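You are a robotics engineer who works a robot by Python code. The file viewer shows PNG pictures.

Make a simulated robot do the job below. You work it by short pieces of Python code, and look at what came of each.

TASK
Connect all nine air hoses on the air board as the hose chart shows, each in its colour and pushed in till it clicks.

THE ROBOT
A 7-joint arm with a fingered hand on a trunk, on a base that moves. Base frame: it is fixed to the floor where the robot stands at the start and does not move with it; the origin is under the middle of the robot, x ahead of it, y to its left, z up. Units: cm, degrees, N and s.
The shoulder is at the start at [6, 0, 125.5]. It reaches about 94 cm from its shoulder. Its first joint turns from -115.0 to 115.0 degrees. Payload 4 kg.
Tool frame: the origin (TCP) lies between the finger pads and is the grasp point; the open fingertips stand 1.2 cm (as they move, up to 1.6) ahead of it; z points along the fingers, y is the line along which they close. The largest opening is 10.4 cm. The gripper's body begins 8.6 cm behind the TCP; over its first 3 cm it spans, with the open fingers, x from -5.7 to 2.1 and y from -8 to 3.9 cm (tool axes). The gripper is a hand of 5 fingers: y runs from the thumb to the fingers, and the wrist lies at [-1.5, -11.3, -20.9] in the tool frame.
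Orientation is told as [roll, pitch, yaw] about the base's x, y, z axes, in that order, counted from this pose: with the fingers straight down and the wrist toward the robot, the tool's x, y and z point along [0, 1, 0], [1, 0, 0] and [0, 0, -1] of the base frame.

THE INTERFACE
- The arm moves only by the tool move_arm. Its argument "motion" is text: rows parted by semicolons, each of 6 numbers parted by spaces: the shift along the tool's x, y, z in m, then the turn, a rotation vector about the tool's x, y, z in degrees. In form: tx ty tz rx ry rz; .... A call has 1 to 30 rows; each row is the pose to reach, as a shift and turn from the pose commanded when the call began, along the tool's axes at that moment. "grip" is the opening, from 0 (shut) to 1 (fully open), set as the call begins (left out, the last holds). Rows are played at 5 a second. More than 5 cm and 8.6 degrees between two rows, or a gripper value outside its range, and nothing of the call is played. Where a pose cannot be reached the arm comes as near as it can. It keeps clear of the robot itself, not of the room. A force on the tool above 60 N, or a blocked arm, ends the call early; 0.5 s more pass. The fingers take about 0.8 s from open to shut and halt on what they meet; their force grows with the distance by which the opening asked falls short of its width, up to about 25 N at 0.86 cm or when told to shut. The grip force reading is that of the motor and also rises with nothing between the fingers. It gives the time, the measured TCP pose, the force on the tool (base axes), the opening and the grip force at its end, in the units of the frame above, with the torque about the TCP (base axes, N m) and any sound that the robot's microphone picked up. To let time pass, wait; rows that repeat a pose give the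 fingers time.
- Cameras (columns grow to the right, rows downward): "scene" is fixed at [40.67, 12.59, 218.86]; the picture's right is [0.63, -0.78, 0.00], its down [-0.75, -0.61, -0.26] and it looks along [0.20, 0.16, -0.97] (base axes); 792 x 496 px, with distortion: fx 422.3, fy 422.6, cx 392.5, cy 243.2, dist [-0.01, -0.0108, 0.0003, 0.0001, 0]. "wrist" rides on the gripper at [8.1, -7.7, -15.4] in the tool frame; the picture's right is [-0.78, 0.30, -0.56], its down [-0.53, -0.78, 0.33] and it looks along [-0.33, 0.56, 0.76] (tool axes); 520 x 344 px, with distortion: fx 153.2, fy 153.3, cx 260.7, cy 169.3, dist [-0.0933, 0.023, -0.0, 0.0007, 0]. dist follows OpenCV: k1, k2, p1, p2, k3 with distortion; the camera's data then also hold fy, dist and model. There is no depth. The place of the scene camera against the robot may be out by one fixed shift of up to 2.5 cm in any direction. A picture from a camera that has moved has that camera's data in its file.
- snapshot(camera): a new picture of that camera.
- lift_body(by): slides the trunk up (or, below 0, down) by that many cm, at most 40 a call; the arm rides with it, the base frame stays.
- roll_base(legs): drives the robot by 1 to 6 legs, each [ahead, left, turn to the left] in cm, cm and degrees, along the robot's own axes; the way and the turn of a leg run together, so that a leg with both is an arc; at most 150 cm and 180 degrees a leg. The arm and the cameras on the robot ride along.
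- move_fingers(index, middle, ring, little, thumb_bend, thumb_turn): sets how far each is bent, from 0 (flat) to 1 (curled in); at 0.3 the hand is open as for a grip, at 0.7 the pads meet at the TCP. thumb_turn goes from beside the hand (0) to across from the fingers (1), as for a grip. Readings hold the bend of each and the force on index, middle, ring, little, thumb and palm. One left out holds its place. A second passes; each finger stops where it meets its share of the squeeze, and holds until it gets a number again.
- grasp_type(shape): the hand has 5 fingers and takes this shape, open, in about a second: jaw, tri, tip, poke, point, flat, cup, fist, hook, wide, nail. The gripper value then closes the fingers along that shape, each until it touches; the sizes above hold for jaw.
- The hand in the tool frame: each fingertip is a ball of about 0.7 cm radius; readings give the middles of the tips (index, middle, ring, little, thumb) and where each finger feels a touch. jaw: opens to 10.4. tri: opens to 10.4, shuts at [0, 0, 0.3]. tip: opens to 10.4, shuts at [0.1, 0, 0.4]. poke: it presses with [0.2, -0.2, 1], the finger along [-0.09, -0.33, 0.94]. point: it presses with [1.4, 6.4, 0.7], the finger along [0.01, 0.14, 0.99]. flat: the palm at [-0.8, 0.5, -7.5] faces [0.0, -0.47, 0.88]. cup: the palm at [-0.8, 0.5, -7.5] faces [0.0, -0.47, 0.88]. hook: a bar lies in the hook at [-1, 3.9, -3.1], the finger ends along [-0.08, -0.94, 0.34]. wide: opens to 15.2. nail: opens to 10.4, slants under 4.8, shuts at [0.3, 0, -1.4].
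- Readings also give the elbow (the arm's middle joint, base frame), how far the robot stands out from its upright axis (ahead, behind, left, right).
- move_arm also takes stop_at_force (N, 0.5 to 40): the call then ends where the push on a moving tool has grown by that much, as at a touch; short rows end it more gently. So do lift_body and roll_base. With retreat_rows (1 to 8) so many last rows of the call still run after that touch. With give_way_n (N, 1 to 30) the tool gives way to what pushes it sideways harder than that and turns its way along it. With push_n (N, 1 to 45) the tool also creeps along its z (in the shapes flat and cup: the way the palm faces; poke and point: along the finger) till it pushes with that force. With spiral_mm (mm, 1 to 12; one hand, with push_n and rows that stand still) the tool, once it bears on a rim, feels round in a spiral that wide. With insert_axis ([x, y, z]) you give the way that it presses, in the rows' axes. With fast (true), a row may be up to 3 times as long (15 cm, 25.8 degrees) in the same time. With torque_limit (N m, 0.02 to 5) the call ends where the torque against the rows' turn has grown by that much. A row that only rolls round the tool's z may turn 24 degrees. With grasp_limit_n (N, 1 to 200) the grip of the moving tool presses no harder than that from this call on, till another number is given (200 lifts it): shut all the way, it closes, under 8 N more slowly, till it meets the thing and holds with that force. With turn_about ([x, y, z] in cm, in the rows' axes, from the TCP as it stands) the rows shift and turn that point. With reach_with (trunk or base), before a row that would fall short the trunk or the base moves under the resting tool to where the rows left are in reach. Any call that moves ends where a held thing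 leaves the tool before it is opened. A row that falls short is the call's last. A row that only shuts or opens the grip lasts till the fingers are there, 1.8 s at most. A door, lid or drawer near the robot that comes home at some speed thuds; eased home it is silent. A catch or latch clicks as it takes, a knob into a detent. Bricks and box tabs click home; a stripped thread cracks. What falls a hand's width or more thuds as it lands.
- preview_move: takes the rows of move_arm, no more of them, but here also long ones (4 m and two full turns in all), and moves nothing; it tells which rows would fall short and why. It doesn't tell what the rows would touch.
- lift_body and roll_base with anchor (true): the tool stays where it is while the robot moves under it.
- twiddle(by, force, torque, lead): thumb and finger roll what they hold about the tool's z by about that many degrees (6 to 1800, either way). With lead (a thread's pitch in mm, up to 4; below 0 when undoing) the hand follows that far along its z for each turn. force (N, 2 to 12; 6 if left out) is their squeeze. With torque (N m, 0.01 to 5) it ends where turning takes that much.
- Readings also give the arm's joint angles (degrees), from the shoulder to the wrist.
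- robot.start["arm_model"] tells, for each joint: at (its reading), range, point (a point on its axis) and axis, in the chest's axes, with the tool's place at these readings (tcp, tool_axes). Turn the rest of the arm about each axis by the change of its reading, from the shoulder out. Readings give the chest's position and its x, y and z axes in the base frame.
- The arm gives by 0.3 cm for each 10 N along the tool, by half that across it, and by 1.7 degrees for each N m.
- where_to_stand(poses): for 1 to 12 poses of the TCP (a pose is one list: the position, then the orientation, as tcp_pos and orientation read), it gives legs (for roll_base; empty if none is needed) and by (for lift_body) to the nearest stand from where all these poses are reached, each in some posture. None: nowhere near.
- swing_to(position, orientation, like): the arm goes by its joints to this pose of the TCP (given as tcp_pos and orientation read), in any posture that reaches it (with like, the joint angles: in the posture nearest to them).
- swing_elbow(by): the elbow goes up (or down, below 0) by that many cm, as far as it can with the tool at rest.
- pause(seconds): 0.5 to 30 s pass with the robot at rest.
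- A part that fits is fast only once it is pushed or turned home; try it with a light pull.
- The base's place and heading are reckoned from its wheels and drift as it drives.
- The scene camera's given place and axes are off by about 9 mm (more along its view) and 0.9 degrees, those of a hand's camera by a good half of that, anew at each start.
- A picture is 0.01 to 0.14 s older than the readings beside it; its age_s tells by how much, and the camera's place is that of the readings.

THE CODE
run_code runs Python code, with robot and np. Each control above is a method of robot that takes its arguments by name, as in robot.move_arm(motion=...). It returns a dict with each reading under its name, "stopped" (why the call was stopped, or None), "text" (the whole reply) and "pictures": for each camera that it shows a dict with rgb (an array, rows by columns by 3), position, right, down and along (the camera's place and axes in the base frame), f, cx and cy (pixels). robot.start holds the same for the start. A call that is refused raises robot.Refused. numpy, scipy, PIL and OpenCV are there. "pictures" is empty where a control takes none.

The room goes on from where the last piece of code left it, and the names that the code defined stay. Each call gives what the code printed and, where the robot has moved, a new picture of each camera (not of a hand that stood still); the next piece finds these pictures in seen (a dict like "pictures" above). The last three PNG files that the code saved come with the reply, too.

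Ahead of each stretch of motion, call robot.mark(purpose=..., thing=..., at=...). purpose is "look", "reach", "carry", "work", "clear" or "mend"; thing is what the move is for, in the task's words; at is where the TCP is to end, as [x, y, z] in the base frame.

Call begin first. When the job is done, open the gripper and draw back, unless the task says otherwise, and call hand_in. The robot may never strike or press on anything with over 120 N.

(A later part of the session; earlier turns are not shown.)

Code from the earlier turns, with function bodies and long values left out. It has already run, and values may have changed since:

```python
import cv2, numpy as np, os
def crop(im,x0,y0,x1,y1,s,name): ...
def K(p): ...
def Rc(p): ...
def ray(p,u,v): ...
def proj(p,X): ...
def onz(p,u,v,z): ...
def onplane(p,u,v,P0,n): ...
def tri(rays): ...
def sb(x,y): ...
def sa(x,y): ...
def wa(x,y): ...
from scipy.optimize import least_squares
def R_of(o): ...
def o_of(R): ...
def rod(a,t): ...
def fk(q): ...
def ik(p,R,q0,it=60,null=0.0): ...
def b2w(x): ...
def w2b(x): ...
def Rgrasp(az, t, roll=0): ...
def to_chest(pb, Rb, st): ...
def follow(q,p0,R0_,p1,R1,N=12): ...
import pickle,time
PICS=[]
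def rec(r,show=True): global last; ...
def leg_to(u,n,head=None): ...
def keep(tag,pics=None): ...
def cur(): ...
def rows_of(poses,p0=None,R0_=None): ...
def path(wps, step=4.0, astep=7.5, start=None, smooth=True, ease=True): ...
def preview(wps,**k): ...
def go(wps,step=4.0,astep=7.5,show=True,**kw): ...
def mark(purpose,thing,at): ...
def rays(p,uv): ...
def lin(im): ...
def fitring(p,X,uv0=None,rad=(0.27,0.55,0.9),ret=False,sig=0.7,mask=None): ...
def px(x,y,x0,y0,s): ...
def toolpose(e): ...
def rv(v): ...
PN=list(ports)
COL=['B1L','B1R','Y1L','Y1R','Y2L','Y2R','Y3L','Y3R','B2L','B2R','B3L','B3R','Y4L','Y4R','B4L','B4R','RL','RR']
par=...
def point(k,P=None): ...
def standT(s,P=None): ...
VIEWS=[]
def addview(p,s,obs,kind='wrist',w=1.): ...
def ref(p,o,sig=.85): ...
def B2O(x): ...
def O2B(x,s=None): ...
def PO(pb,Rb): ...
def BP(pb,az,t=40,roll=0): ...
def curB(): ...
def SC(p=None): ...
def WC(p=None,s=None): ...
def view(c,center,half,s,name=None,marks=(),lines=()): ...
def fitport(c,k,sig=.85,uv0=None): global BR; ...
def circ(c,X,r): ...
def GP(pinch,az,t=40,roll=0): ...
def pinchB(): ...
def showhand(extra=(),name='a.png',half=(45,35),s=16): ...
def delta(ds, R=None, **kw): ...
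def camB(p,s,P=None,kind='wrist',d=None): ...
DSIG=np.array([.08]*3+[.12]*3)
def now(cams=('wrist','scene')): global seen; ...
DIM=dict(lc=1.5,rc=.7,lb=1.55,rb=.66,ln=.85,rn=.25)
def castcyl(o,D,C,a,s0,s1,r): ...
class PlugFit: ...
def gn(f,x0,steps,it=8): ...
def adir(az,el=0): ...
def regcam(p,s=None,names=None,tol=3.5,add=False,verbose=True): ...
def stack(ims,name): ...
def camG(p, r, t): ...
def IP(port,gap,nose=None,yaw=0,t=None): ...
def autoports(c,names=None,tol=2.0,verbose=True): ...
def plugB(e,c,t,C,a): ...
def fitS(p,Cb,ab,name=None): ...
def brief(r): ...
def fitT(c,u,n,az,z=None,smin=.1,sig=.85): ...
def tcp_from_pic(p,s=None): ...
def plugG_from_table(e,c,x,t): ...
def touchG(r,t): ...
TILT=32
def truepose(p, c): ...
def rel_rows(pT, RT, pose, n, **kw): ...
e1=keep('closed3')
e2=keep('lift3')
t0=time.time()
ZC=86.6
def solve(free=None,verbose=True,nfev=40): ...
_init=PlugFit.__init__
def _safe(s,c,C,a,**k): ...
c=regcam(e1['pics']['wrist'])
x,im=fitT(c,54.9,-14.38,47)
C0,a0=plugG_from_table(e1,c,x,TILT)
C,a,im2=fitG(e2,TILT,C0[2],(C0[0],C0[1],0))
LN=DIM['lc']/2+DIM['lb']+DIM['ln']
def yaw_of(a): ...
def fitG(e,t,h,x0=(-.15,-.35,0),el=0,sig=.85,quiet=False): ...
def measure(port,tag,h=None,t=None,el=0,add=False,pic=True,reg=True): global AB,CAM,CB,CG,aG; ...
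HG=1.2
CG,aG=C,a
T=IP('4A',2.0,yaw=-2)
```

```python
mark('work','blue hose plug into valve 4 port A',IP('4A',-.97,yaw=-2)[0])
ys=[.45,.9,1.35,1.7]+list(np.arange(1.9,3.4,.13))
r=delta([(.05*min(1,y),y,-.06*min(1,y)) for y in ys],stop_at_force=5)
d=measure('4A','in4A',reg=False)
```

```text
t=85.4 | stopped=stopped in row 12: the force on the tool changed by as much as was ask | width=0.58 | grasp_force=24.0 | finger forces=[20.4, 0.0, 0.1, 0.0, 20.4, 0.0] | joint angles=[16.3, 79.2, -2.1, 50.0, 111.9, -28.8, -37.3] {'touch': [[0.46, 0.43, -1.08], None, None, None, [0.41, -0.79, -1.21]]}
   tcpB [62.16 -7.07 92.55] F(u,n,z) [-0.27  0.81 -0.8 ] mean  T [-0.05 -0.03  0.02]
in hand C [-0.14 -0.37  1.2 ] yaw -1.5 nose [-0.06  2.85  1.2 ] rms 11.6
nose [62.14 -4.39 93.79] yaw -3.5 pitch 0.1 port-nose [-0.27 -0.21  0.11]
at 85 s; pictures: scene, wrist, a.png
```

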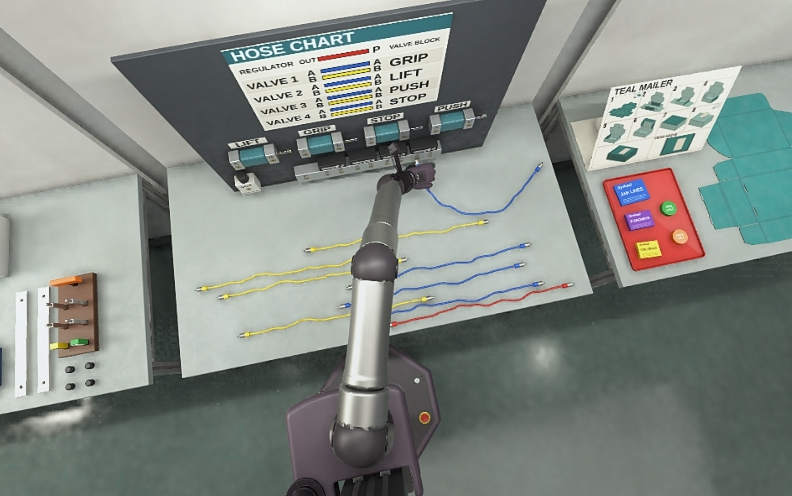

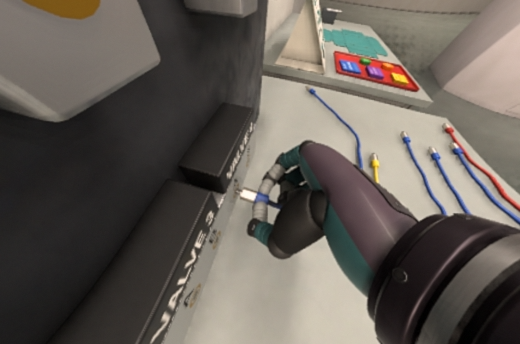

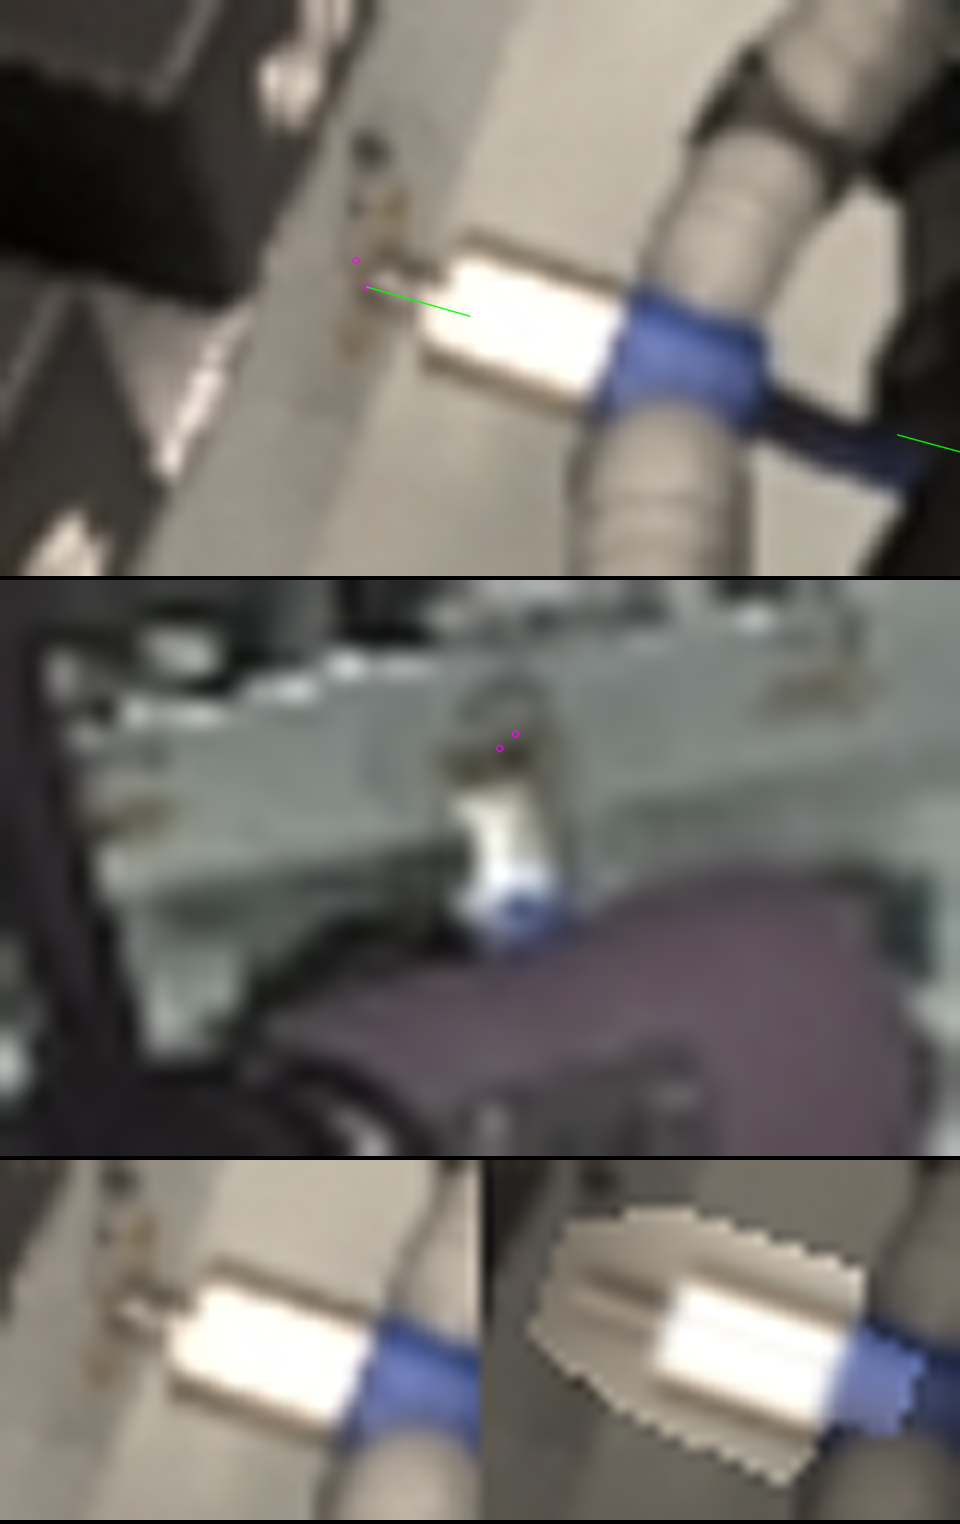

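```python
r=delta([(0,0,.06),(0,0,.12)]+[(0,0,.12)]*6,push_n=11,axis=(0,1,0))
d=measure('4A','in4Ab',reg=False)
```

```text
t=87.2 | stopped=None | width=0.68 | grasp_force=25.0 | finger forces=[22.2, 0.0, 0.1, 0.0, 24.6, 0.0] | joint angles=[16.7, 80.3, -0.8, 47.5, 112.7, -30.1, -39.5] {'touch': [[0.28, 0.51, -0.96], None, None, None, [0.38, -0.82, -1.14]]}
   tcpB [62.26 -6.68 92.66] F(u,n,z) [-1.83 -9.69  0.4 ] mean [-1.41 -8.7  -0.53] T [ 0.12 -0.07  0.09]
in hand C [-0.21 -0.62  1.2 ] yaw 1.7 nose [-0.31  2.61  1.2 ] rms 11.2
nose [61.85 -4.19 93.84] yaw -0.3 pitch 0.1 port-nose [ 0.02 -0.41  0.05]
at 87 s; pictures: scene, wrist, a.png
```

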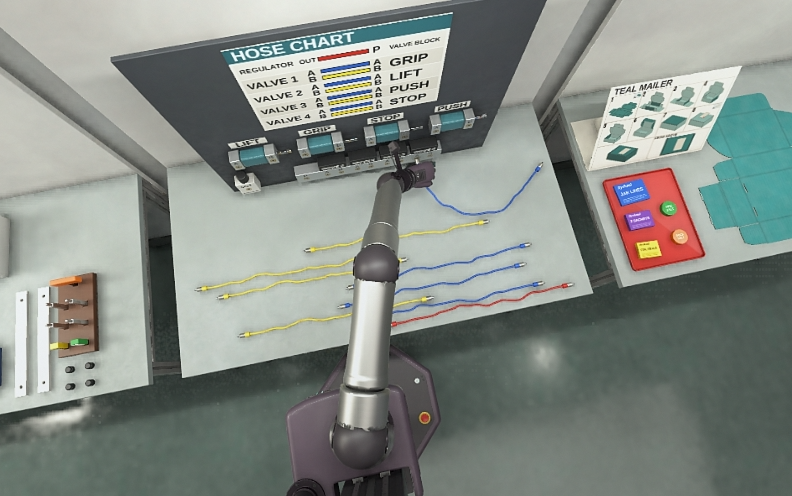

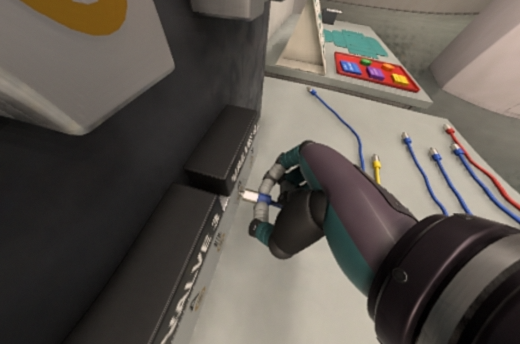

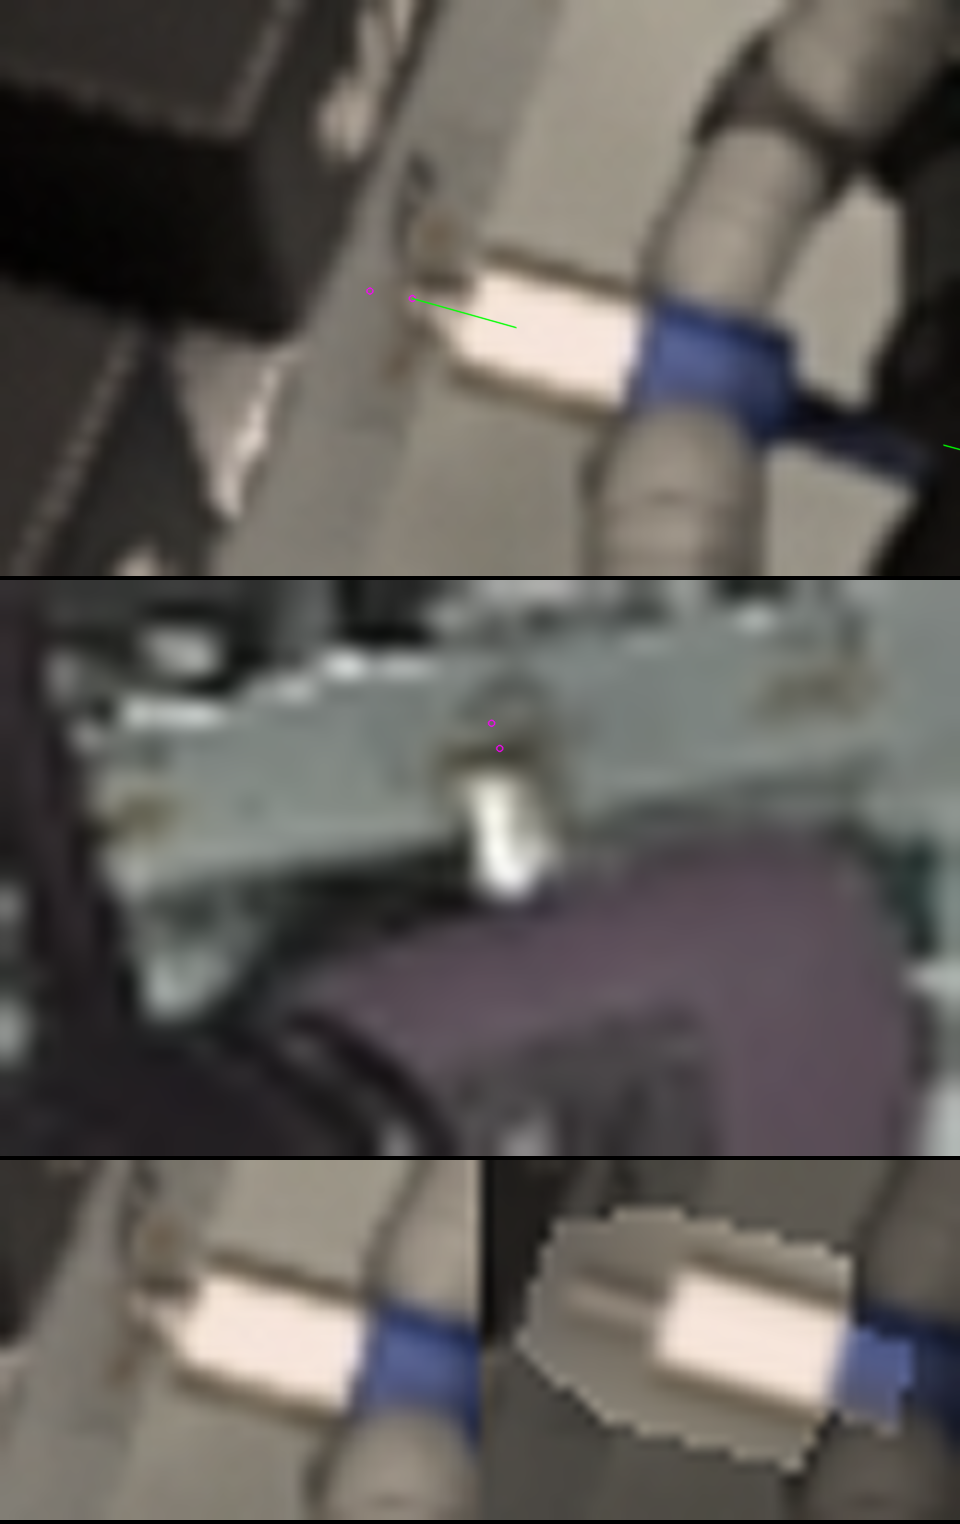

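```python
r=delta([(-.08,0,0),(-.16,0,-.02),(-.22,0,-.03)]+[(-.22,0,-.03)]*5,push_n=17,axis=(0,1,0));print(r['fingertips'])
d=measure('4A','in4Ac',reg=False)
```

```text
t=89.0 | stopped=None | width=0.68 | grasp_force=24.8 | finger forces=[23.1, 0.0, 0.0, 0.0, 22.4, 0.1] | joint angles=[16.7, 80.9, -0.2, 46.3, 113.0, -31.0, -40.3] {'touch': [[0.34, 0.61, -1.07], None, None, None, [0.31, -0.8, -1.18]]}
   tcpB [62.18 -6.53 92.43] F(u,n,z) [  0.09 -15.73  -1.  ] mean [ -0.13 -14.98  -0.45] T [ 0.16 -0.05  0.02]
[[0.29, 1.02, -1.37], [-0.76, -0.18, -5.83], [-2.57, -0.45, -6.54], [-3.69, -0.47, -7.13], [0.17, -1.19, -1.62]]
in hand C [ 0.02 -0.7   1.2 ] yaw 0.8 nose [-0.03  2.53  1.2 ] rms 11.9
nose [62.23 -4.19 93.61] yaw -1.4 pitch -0.1 port-nose [-0.36 -0.42  0.28]
at 89 s; pictures: scene, wrist, a.png
```

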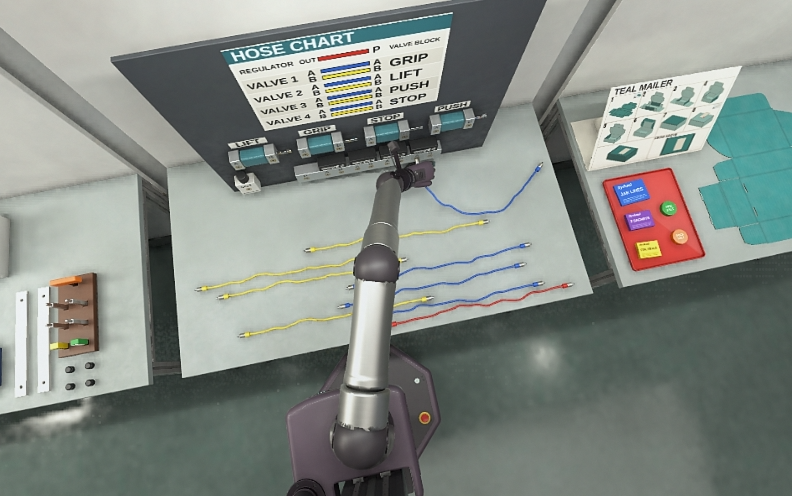

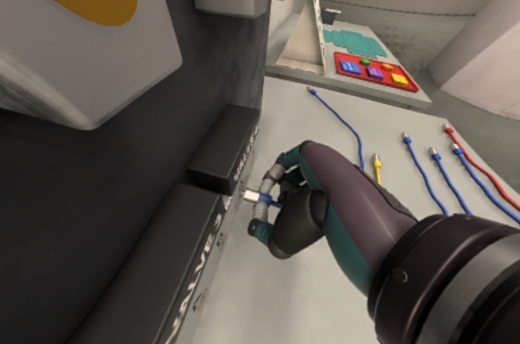

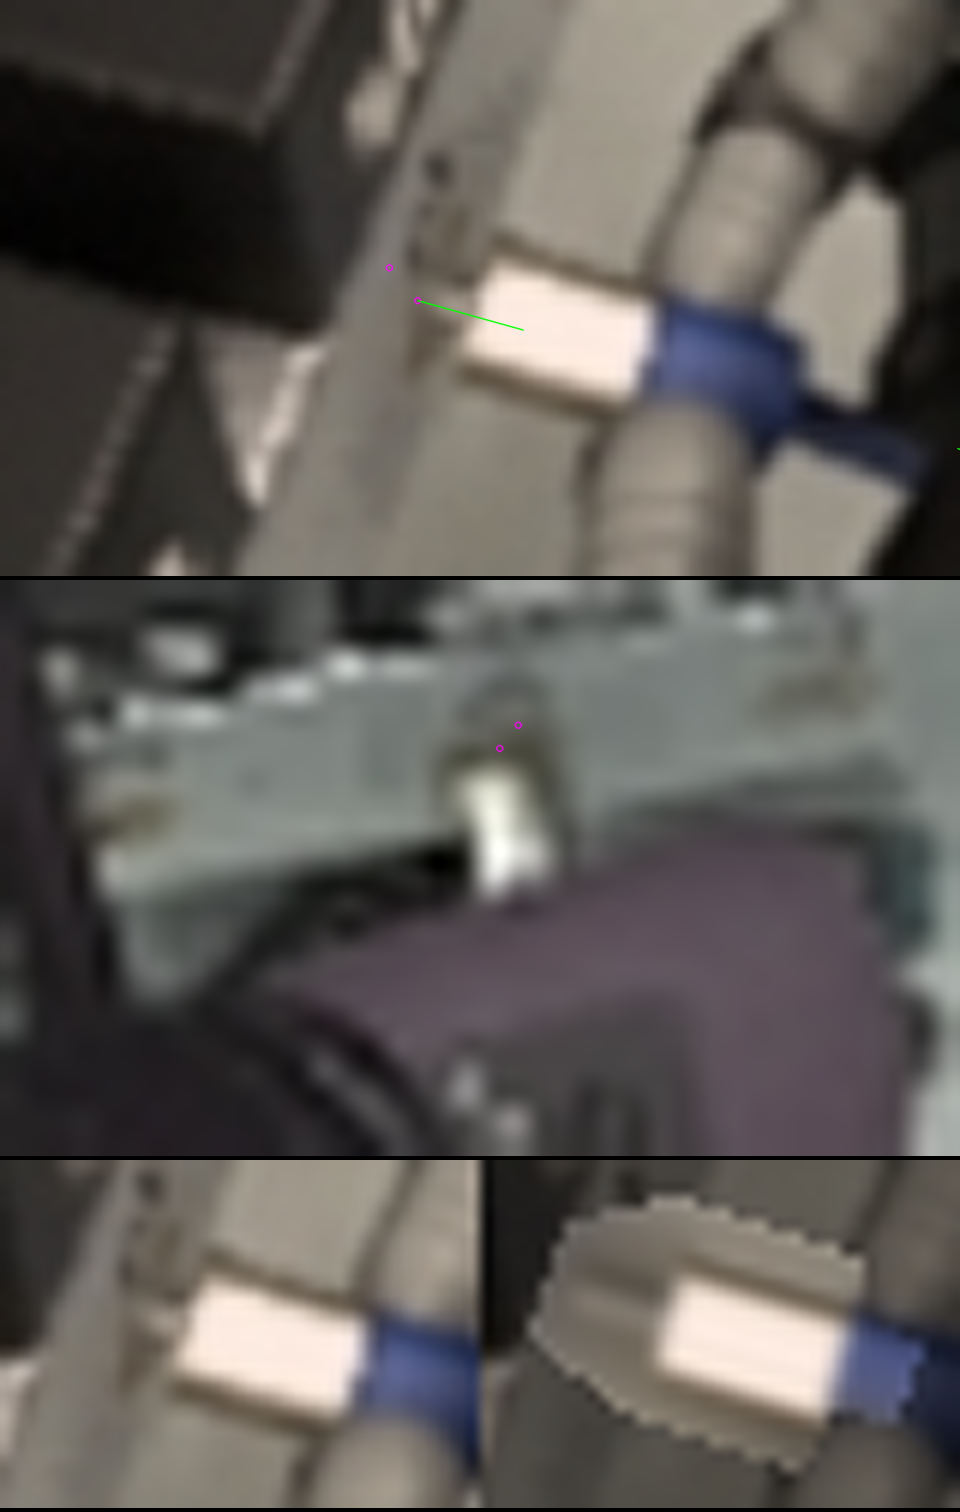

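```python
mark('work','light pull on blue hose plug',cur()[0])
r=delta([(.03,-.25,.03),(.07,-.5,.06),(.1,-.7,.1),(.12,-.85,.12),(.12,-.85,.12),(.12,-.85,.12),(.12,-.85,.12)]);print(r['fingertips'])
d=measure('4A','un4A',reg=False)
```

```text
t=90.5 | stopped=None | width=0.63 | grasp_force=25.2 | finger forces=[22.6, 0.0, 0.0, 0.0, 21.7, 0.0] | joint angles=[16.6, 79.8, -0.8, 48.4, 112.3, -30.0, -38.9] {'touch': [[0.46, 0.5, -1.1], None, None, None, [0.34, -0.8, -1.2]]}
   tcpB [62.03 -6.61 92.82] F(u,n,z) [ 1.53 -3.01 -3.  ] mean [ 0.51 -2.49 -2.95] T [-0.02 -0.03 -0.02]
[[0.32, 0.88, -1.35], [-0.76, -0.18, -5.83], [-2.57, -0.45, -6.54], [-3.69, -0.47, -7.13], [0.42, -1.34, -1.5]]
in hand C [ 0.15 -0.53  1.2 ] yaw 1.0 nose [0.1 2.7 1.2] rms 11.9
nose [62.23 -4.08 93.84] yaw -1.0 pitch 0.0 port-nose [-0.36 -0.52  0.05]
at 91 s; pictures: scene, wrist, a.png
```

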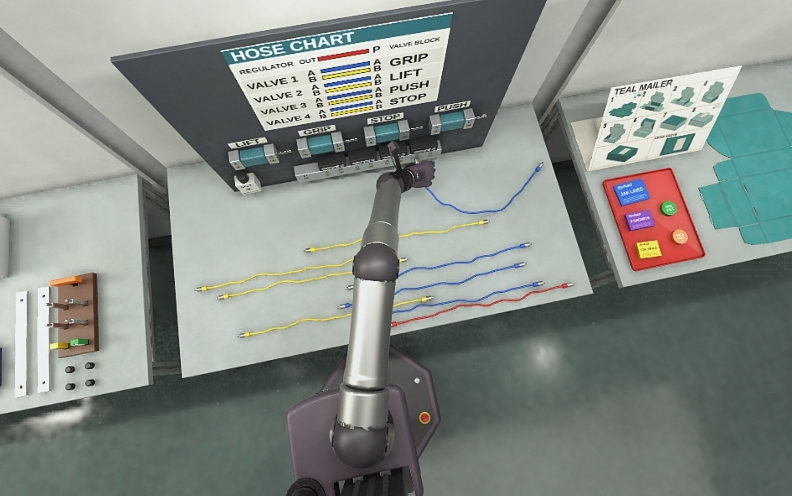

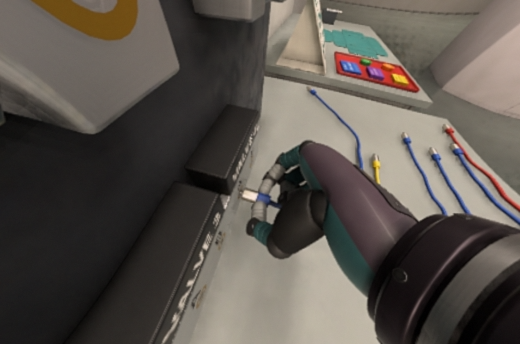

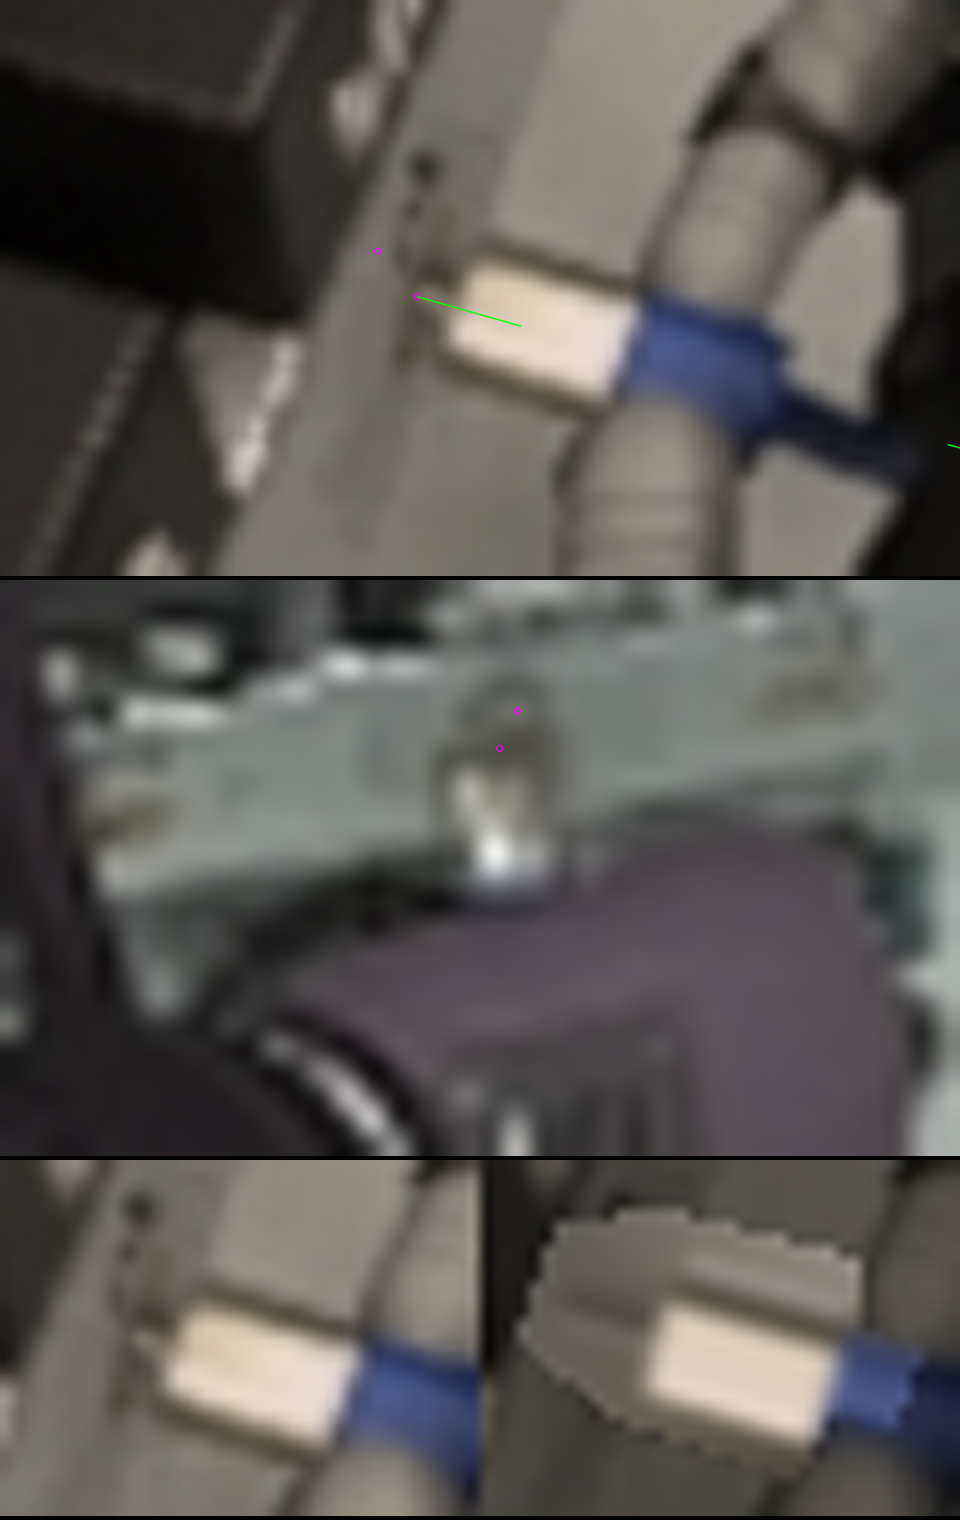

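```python
r=delta([(.03,-.15,-.1),(.05,-.3,-.2),(.05,-.38,-.22),(.05,-.38,-.22),(.05,-.38,-.22),(.05,-.38,-.22)]);print(r['fingertips'])
d=measure('4A','pull4A',reg=False)
```

```text
t=93.1 | stopped=None | width=0.59 | grasp_force=24.9 | finger forces=[21.8, 0.0, 0.1, 0.0, 20.8, 0.1] | joint angles=[16.5, 79.5, -1.2, 49.1, 111.8, -29.4, -38.0] {'touch': [[0.33, 0.48, -1.08], None, None, None, [0.42, -0.83, -1.28]]}
   tcpB [62.03 -6.68 92.79] F(u,n,z) [0.4  5.08 0.3 ] mean [ 0.96  4.4  -1.14] T [-0.1   0.01 -0.02]
[[0.31, 1.0, -1.31], [-0.76, -0.18, -5.83], [-2.57, -0.45, -6.54], [-3.69, -0.47, -7.13], [0.42, -1.34, -1.5]]
in hand C [ 0.13 -0.47  1.2 ] yaw -0.9 nose [0.18 2.76 1.2 ] rms 11.7
nose [62.21 -4.   93.76] yaw -2.8 pitch 0.2 port-nose [-0.34 -0.6   0.13]
at 93 s; pictures: scene, wrist, a.png
```

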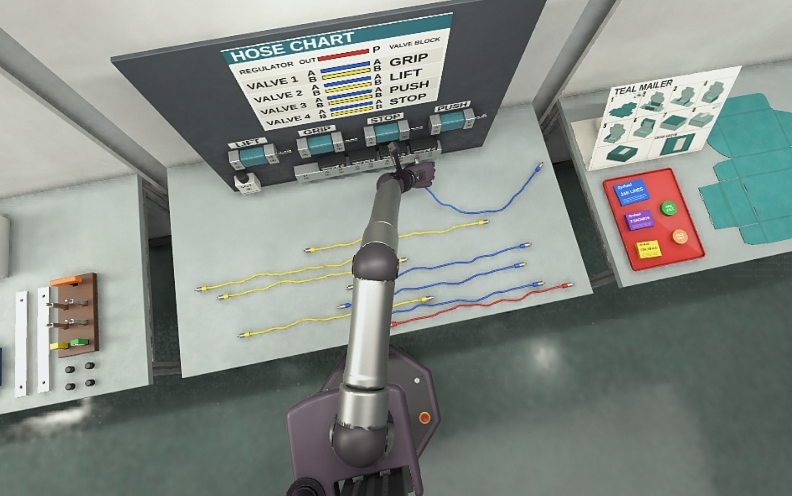

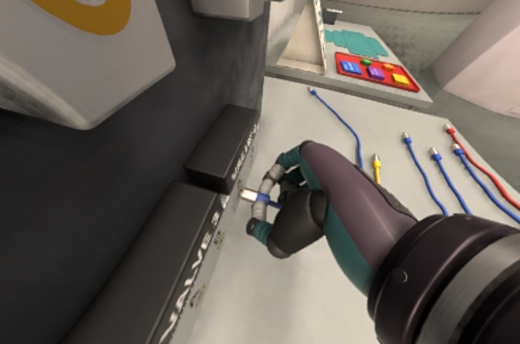

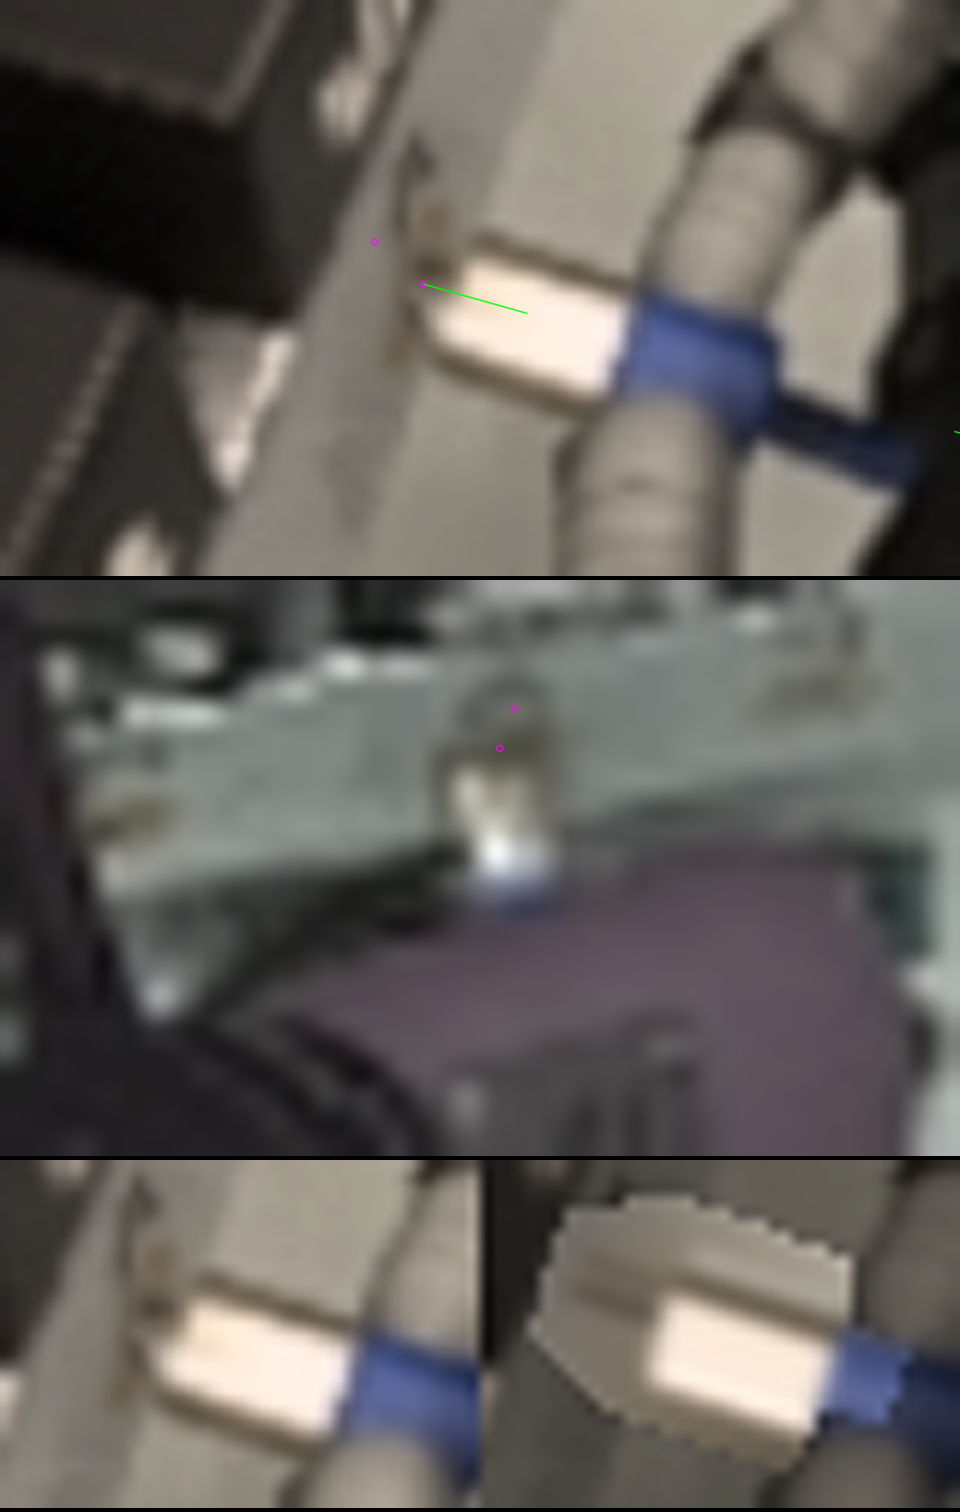

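```python
E={e['tag']:e for e in PICS}
tags=['push4A','push4Ab','spiral4A','push4Ac','push4Ad','unload3','in4A','in4Ab','in4Ac','un4A','pull4A']
P=point('4A');ims=[];ims2=[]
def rect(c,P,ex,ey,xr,yr,s=60):
    X,Y=np.meshgrid(np.arange(xr[0],xr[1],1/s),np.arange(yr[1],yr[0],-1/s))
    uv=proj(c,P+X.reshape(-1,1)*ex+Y.reshape(-1,1)*ey).reshape(X.shape+(2,)).astype(np.float32)
    return cv2.remap(np.ascontiguousarray(c['rgb']),uv[...,0],uv[...,1],cv2.INTER_CUBIC)
for k in tags:
    e=E[k];c=WC(e['pics']['wrist']);ey=np.cross([0,-1,0],c['position']-P);ey/=np.linalg.norm(ey);ey*=np.sign(ey[0])
    im=rect(c,P,np.array([0,-1.,0]),ey,(-1.5,4),(-1.6,1.6),70).copy()
    for g in (0,.5,2.,2.5): cv2.line(im,(int((g+1.5)*70),0),(int((g+1.5)*70),18),(0,255,0),1)
    cv2.putText(im,k,(3,215),0,.6,(255,255,0),1);ims.append(im)
    cs=SC(e['pics']['scene']);im=rect(cs,P,np.array([0,-1.,0]),np.array([1.,0,0]),(-1.5,4),(-1.6,1.6),70).copy()
    for g in (0,.5,2.,2.5): cv2.line(im,(int((g+1.5)*70),0),(int((g+1.5)*70),18),(0,255,0),1)
    ims2.append(im)
ims.append(ims[0]*0);ims2.append(ims2[0]*0)
stack([np.hstack([ims[j],ims2[j],ims[j+6],ims2[j+6]]) for j in range(6)],'a.png')
```

```text
at 93 s; pictures: a.png
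```

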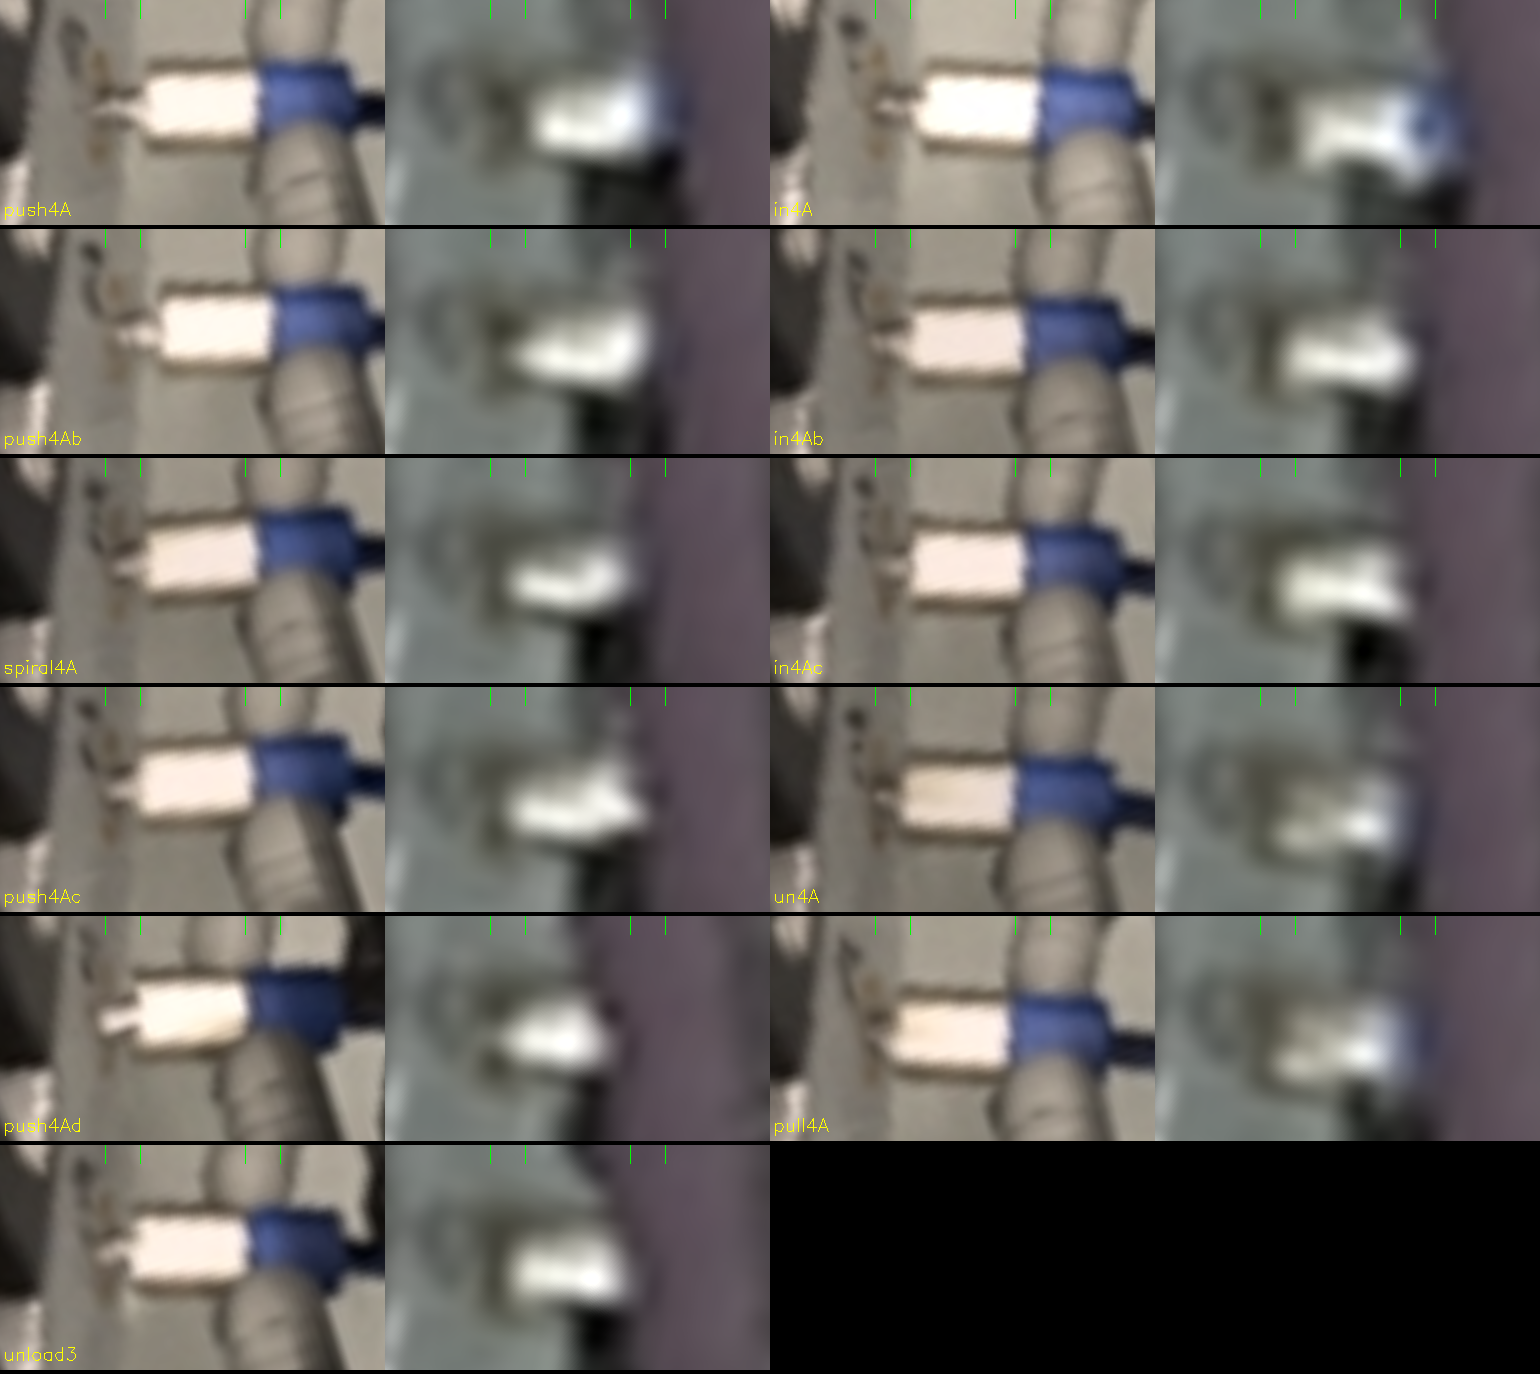

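```python
def gapview(tag,port,name=None):
    e=[x for x in PICS if x['tag']==tag][-1];P=point(port)
    c=WC(e['pics']['wrist']);ey=np.cross([0,-1,0],c['position']-P);ey/=np.linalg.norm(ey);ey*=np.sign(ey[0]);out=[]
    for cc,ee in ((c,ey),(SC(e['pics']['scene']),np.array([1.,0,0]))):
        im=rect(cc,P,np.array([0,-1.,0]),ee,(-1.5,4),(-1.6,1.6),100).copy()
        for g in (0,.5,1,1.5,2.,2.5): cv2.line(im,(int((g+1.5)*100),0),(int((g+1.5)*100),18),(0,255,0),1)
        out.append(im)
    im=np.hstack(out);cv2.putText(im,tag,(3,310),0,.6,(255,255,0),1)
    if name: stack([im],name)
    return im
mark('work','blue hose plug into valve 4 port A',cur()[0])
circ_=[(.25*np.sin(a)-.05,.9,.25*np.cos(a)+.15) for a in np.arange(0,4*np.pi+.1,np.pi/3)]
r=delta([(0,.4,.1),(-.05,.8,.2)]+circ_+[(-.05,.9,.15)]*4,push_n=15,axis=(0,1,0));print(r['fingertips'])
now();keep('wig4A');stack([gapview(k,'4A') for k in('in4Ac','pull4A','wig4A')],'a.png')
```

```text
t=97.1 | stopped=None | width=0.66 | grasp_force=24.9 | finger forces=[25.0, 0.1, 0.0, 0.1, 25.2, 0.0] | joint angles=[17.4, 82.4, 2.2, 42.8, 113.2, -32.7, -43.0] {'touch': [[0.42, 0.4, -1.07], None, None, None, [0.45, -0.79, -1.13]], 'heard': 'snap'}
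   tcpB [62.15 -5.71 92.75] F(u,n,z) [ -0.51 -15.31  -0.3 ] mean [ -0.72 -14.93   0.15] T [0.17 0.02 0.02]
[[0.36, 0.96, -1.38], [-0.76, -0.18, -5.83], [-2.57, -0.45, -6.54], [-3.69, -0.47, -7.13], [0.08, -1.25, -1.54]]
at 97 s; pictures: scene, wrist, a.png
```

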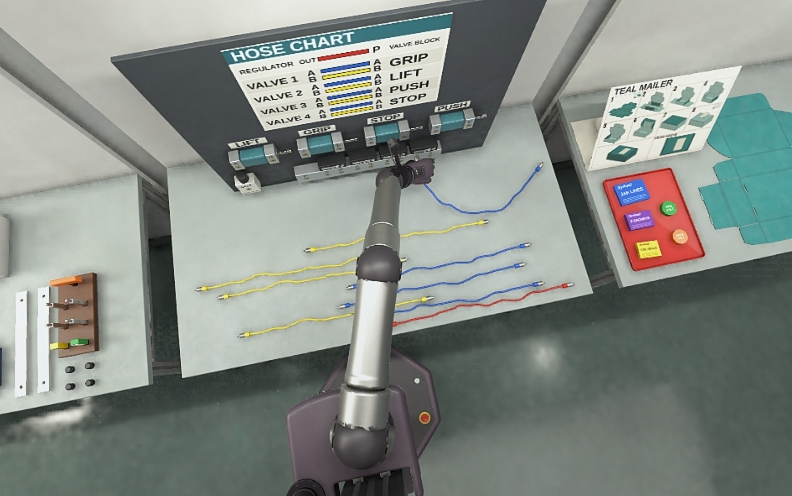

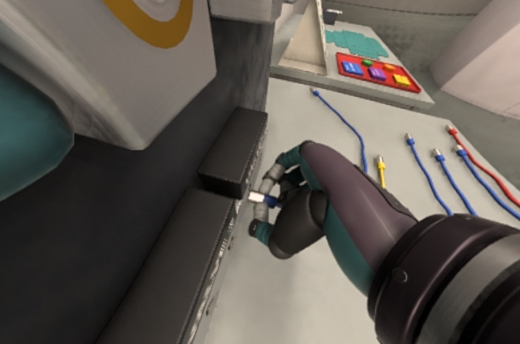

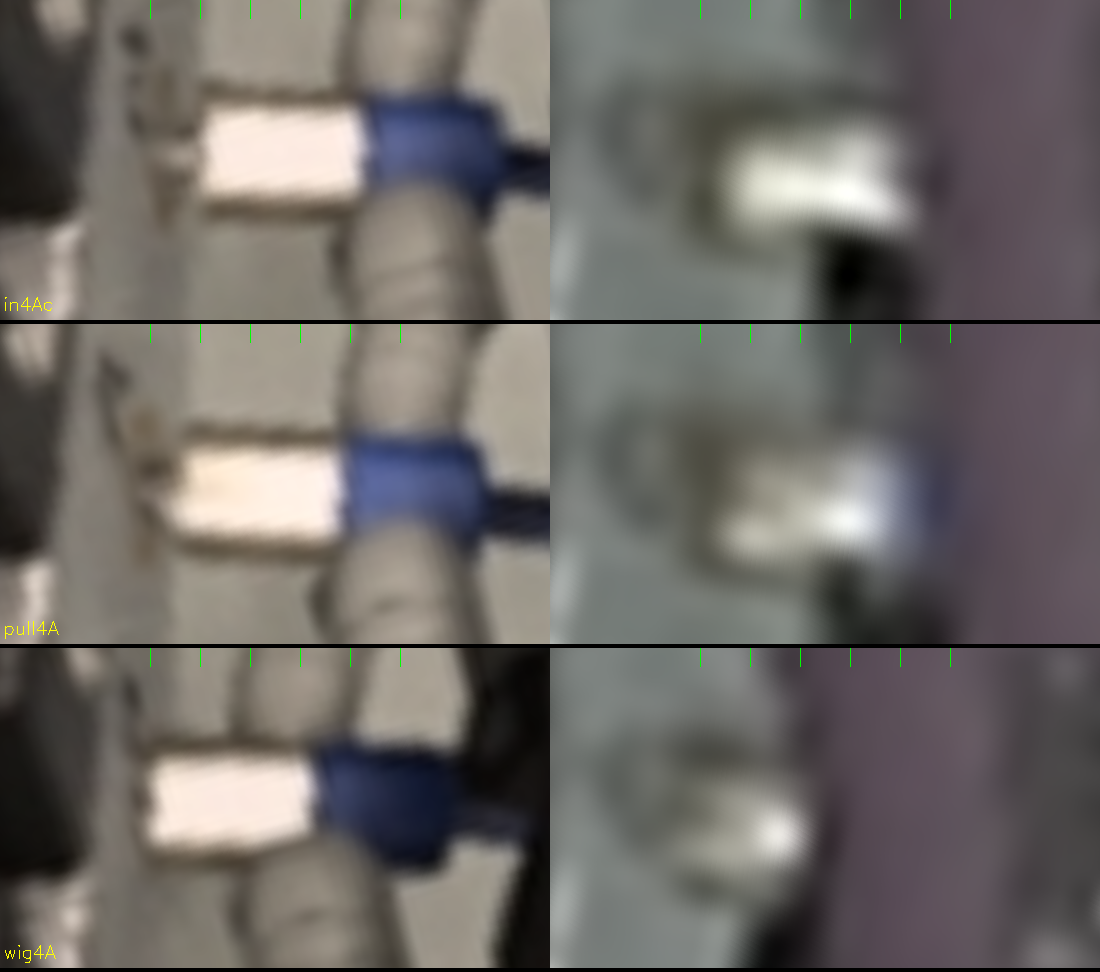

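```python
mark('work','light pull on blue hose plug',cur()[0])
r=delta([(.04,-.35,-.05),(.08,-.7,-.1),(.12,-1.,-.16),(.14,-1.15,-.2),(.14,-1.15,-.2),(.14,-1.15,-.2)]);print(r['fingertips'])
now();keep('pull4Ab');stack([gapview(k,'4A') for k in('wig4A','pull4Ab')],'a.png')
```

```text
t=98.5 | stopped=None | width=0.63 | grasp_force=25.4 | finger forces=[22.0, 0.1, 0.0, 0.0, 21.0, 0.0] | joint angles=[17.3, 81.0, 1.1, 45.9, 111.8, -31.1, -40.5] {'touch': [[0.53, 0.53, -1.08], None, None, None, [0.47, -0.83, -1.3]]}
   tcpB [62.   -5.95 92.54] F(u,n,z) [ 0.54  6.98 -0.5 ] mean [0.91 5.47 0.09] T [-0.11 -0.07  0.06]
[[0.41, 0.84, -1.4], [-0.76, -0.18, -5.83], [-2.57, -0.45, -6.54], [-3.69, -0.47, -7.13], [0.44, -1.3, -1.52]]
at 99 s; pictures: scene, wrist, a.png
```

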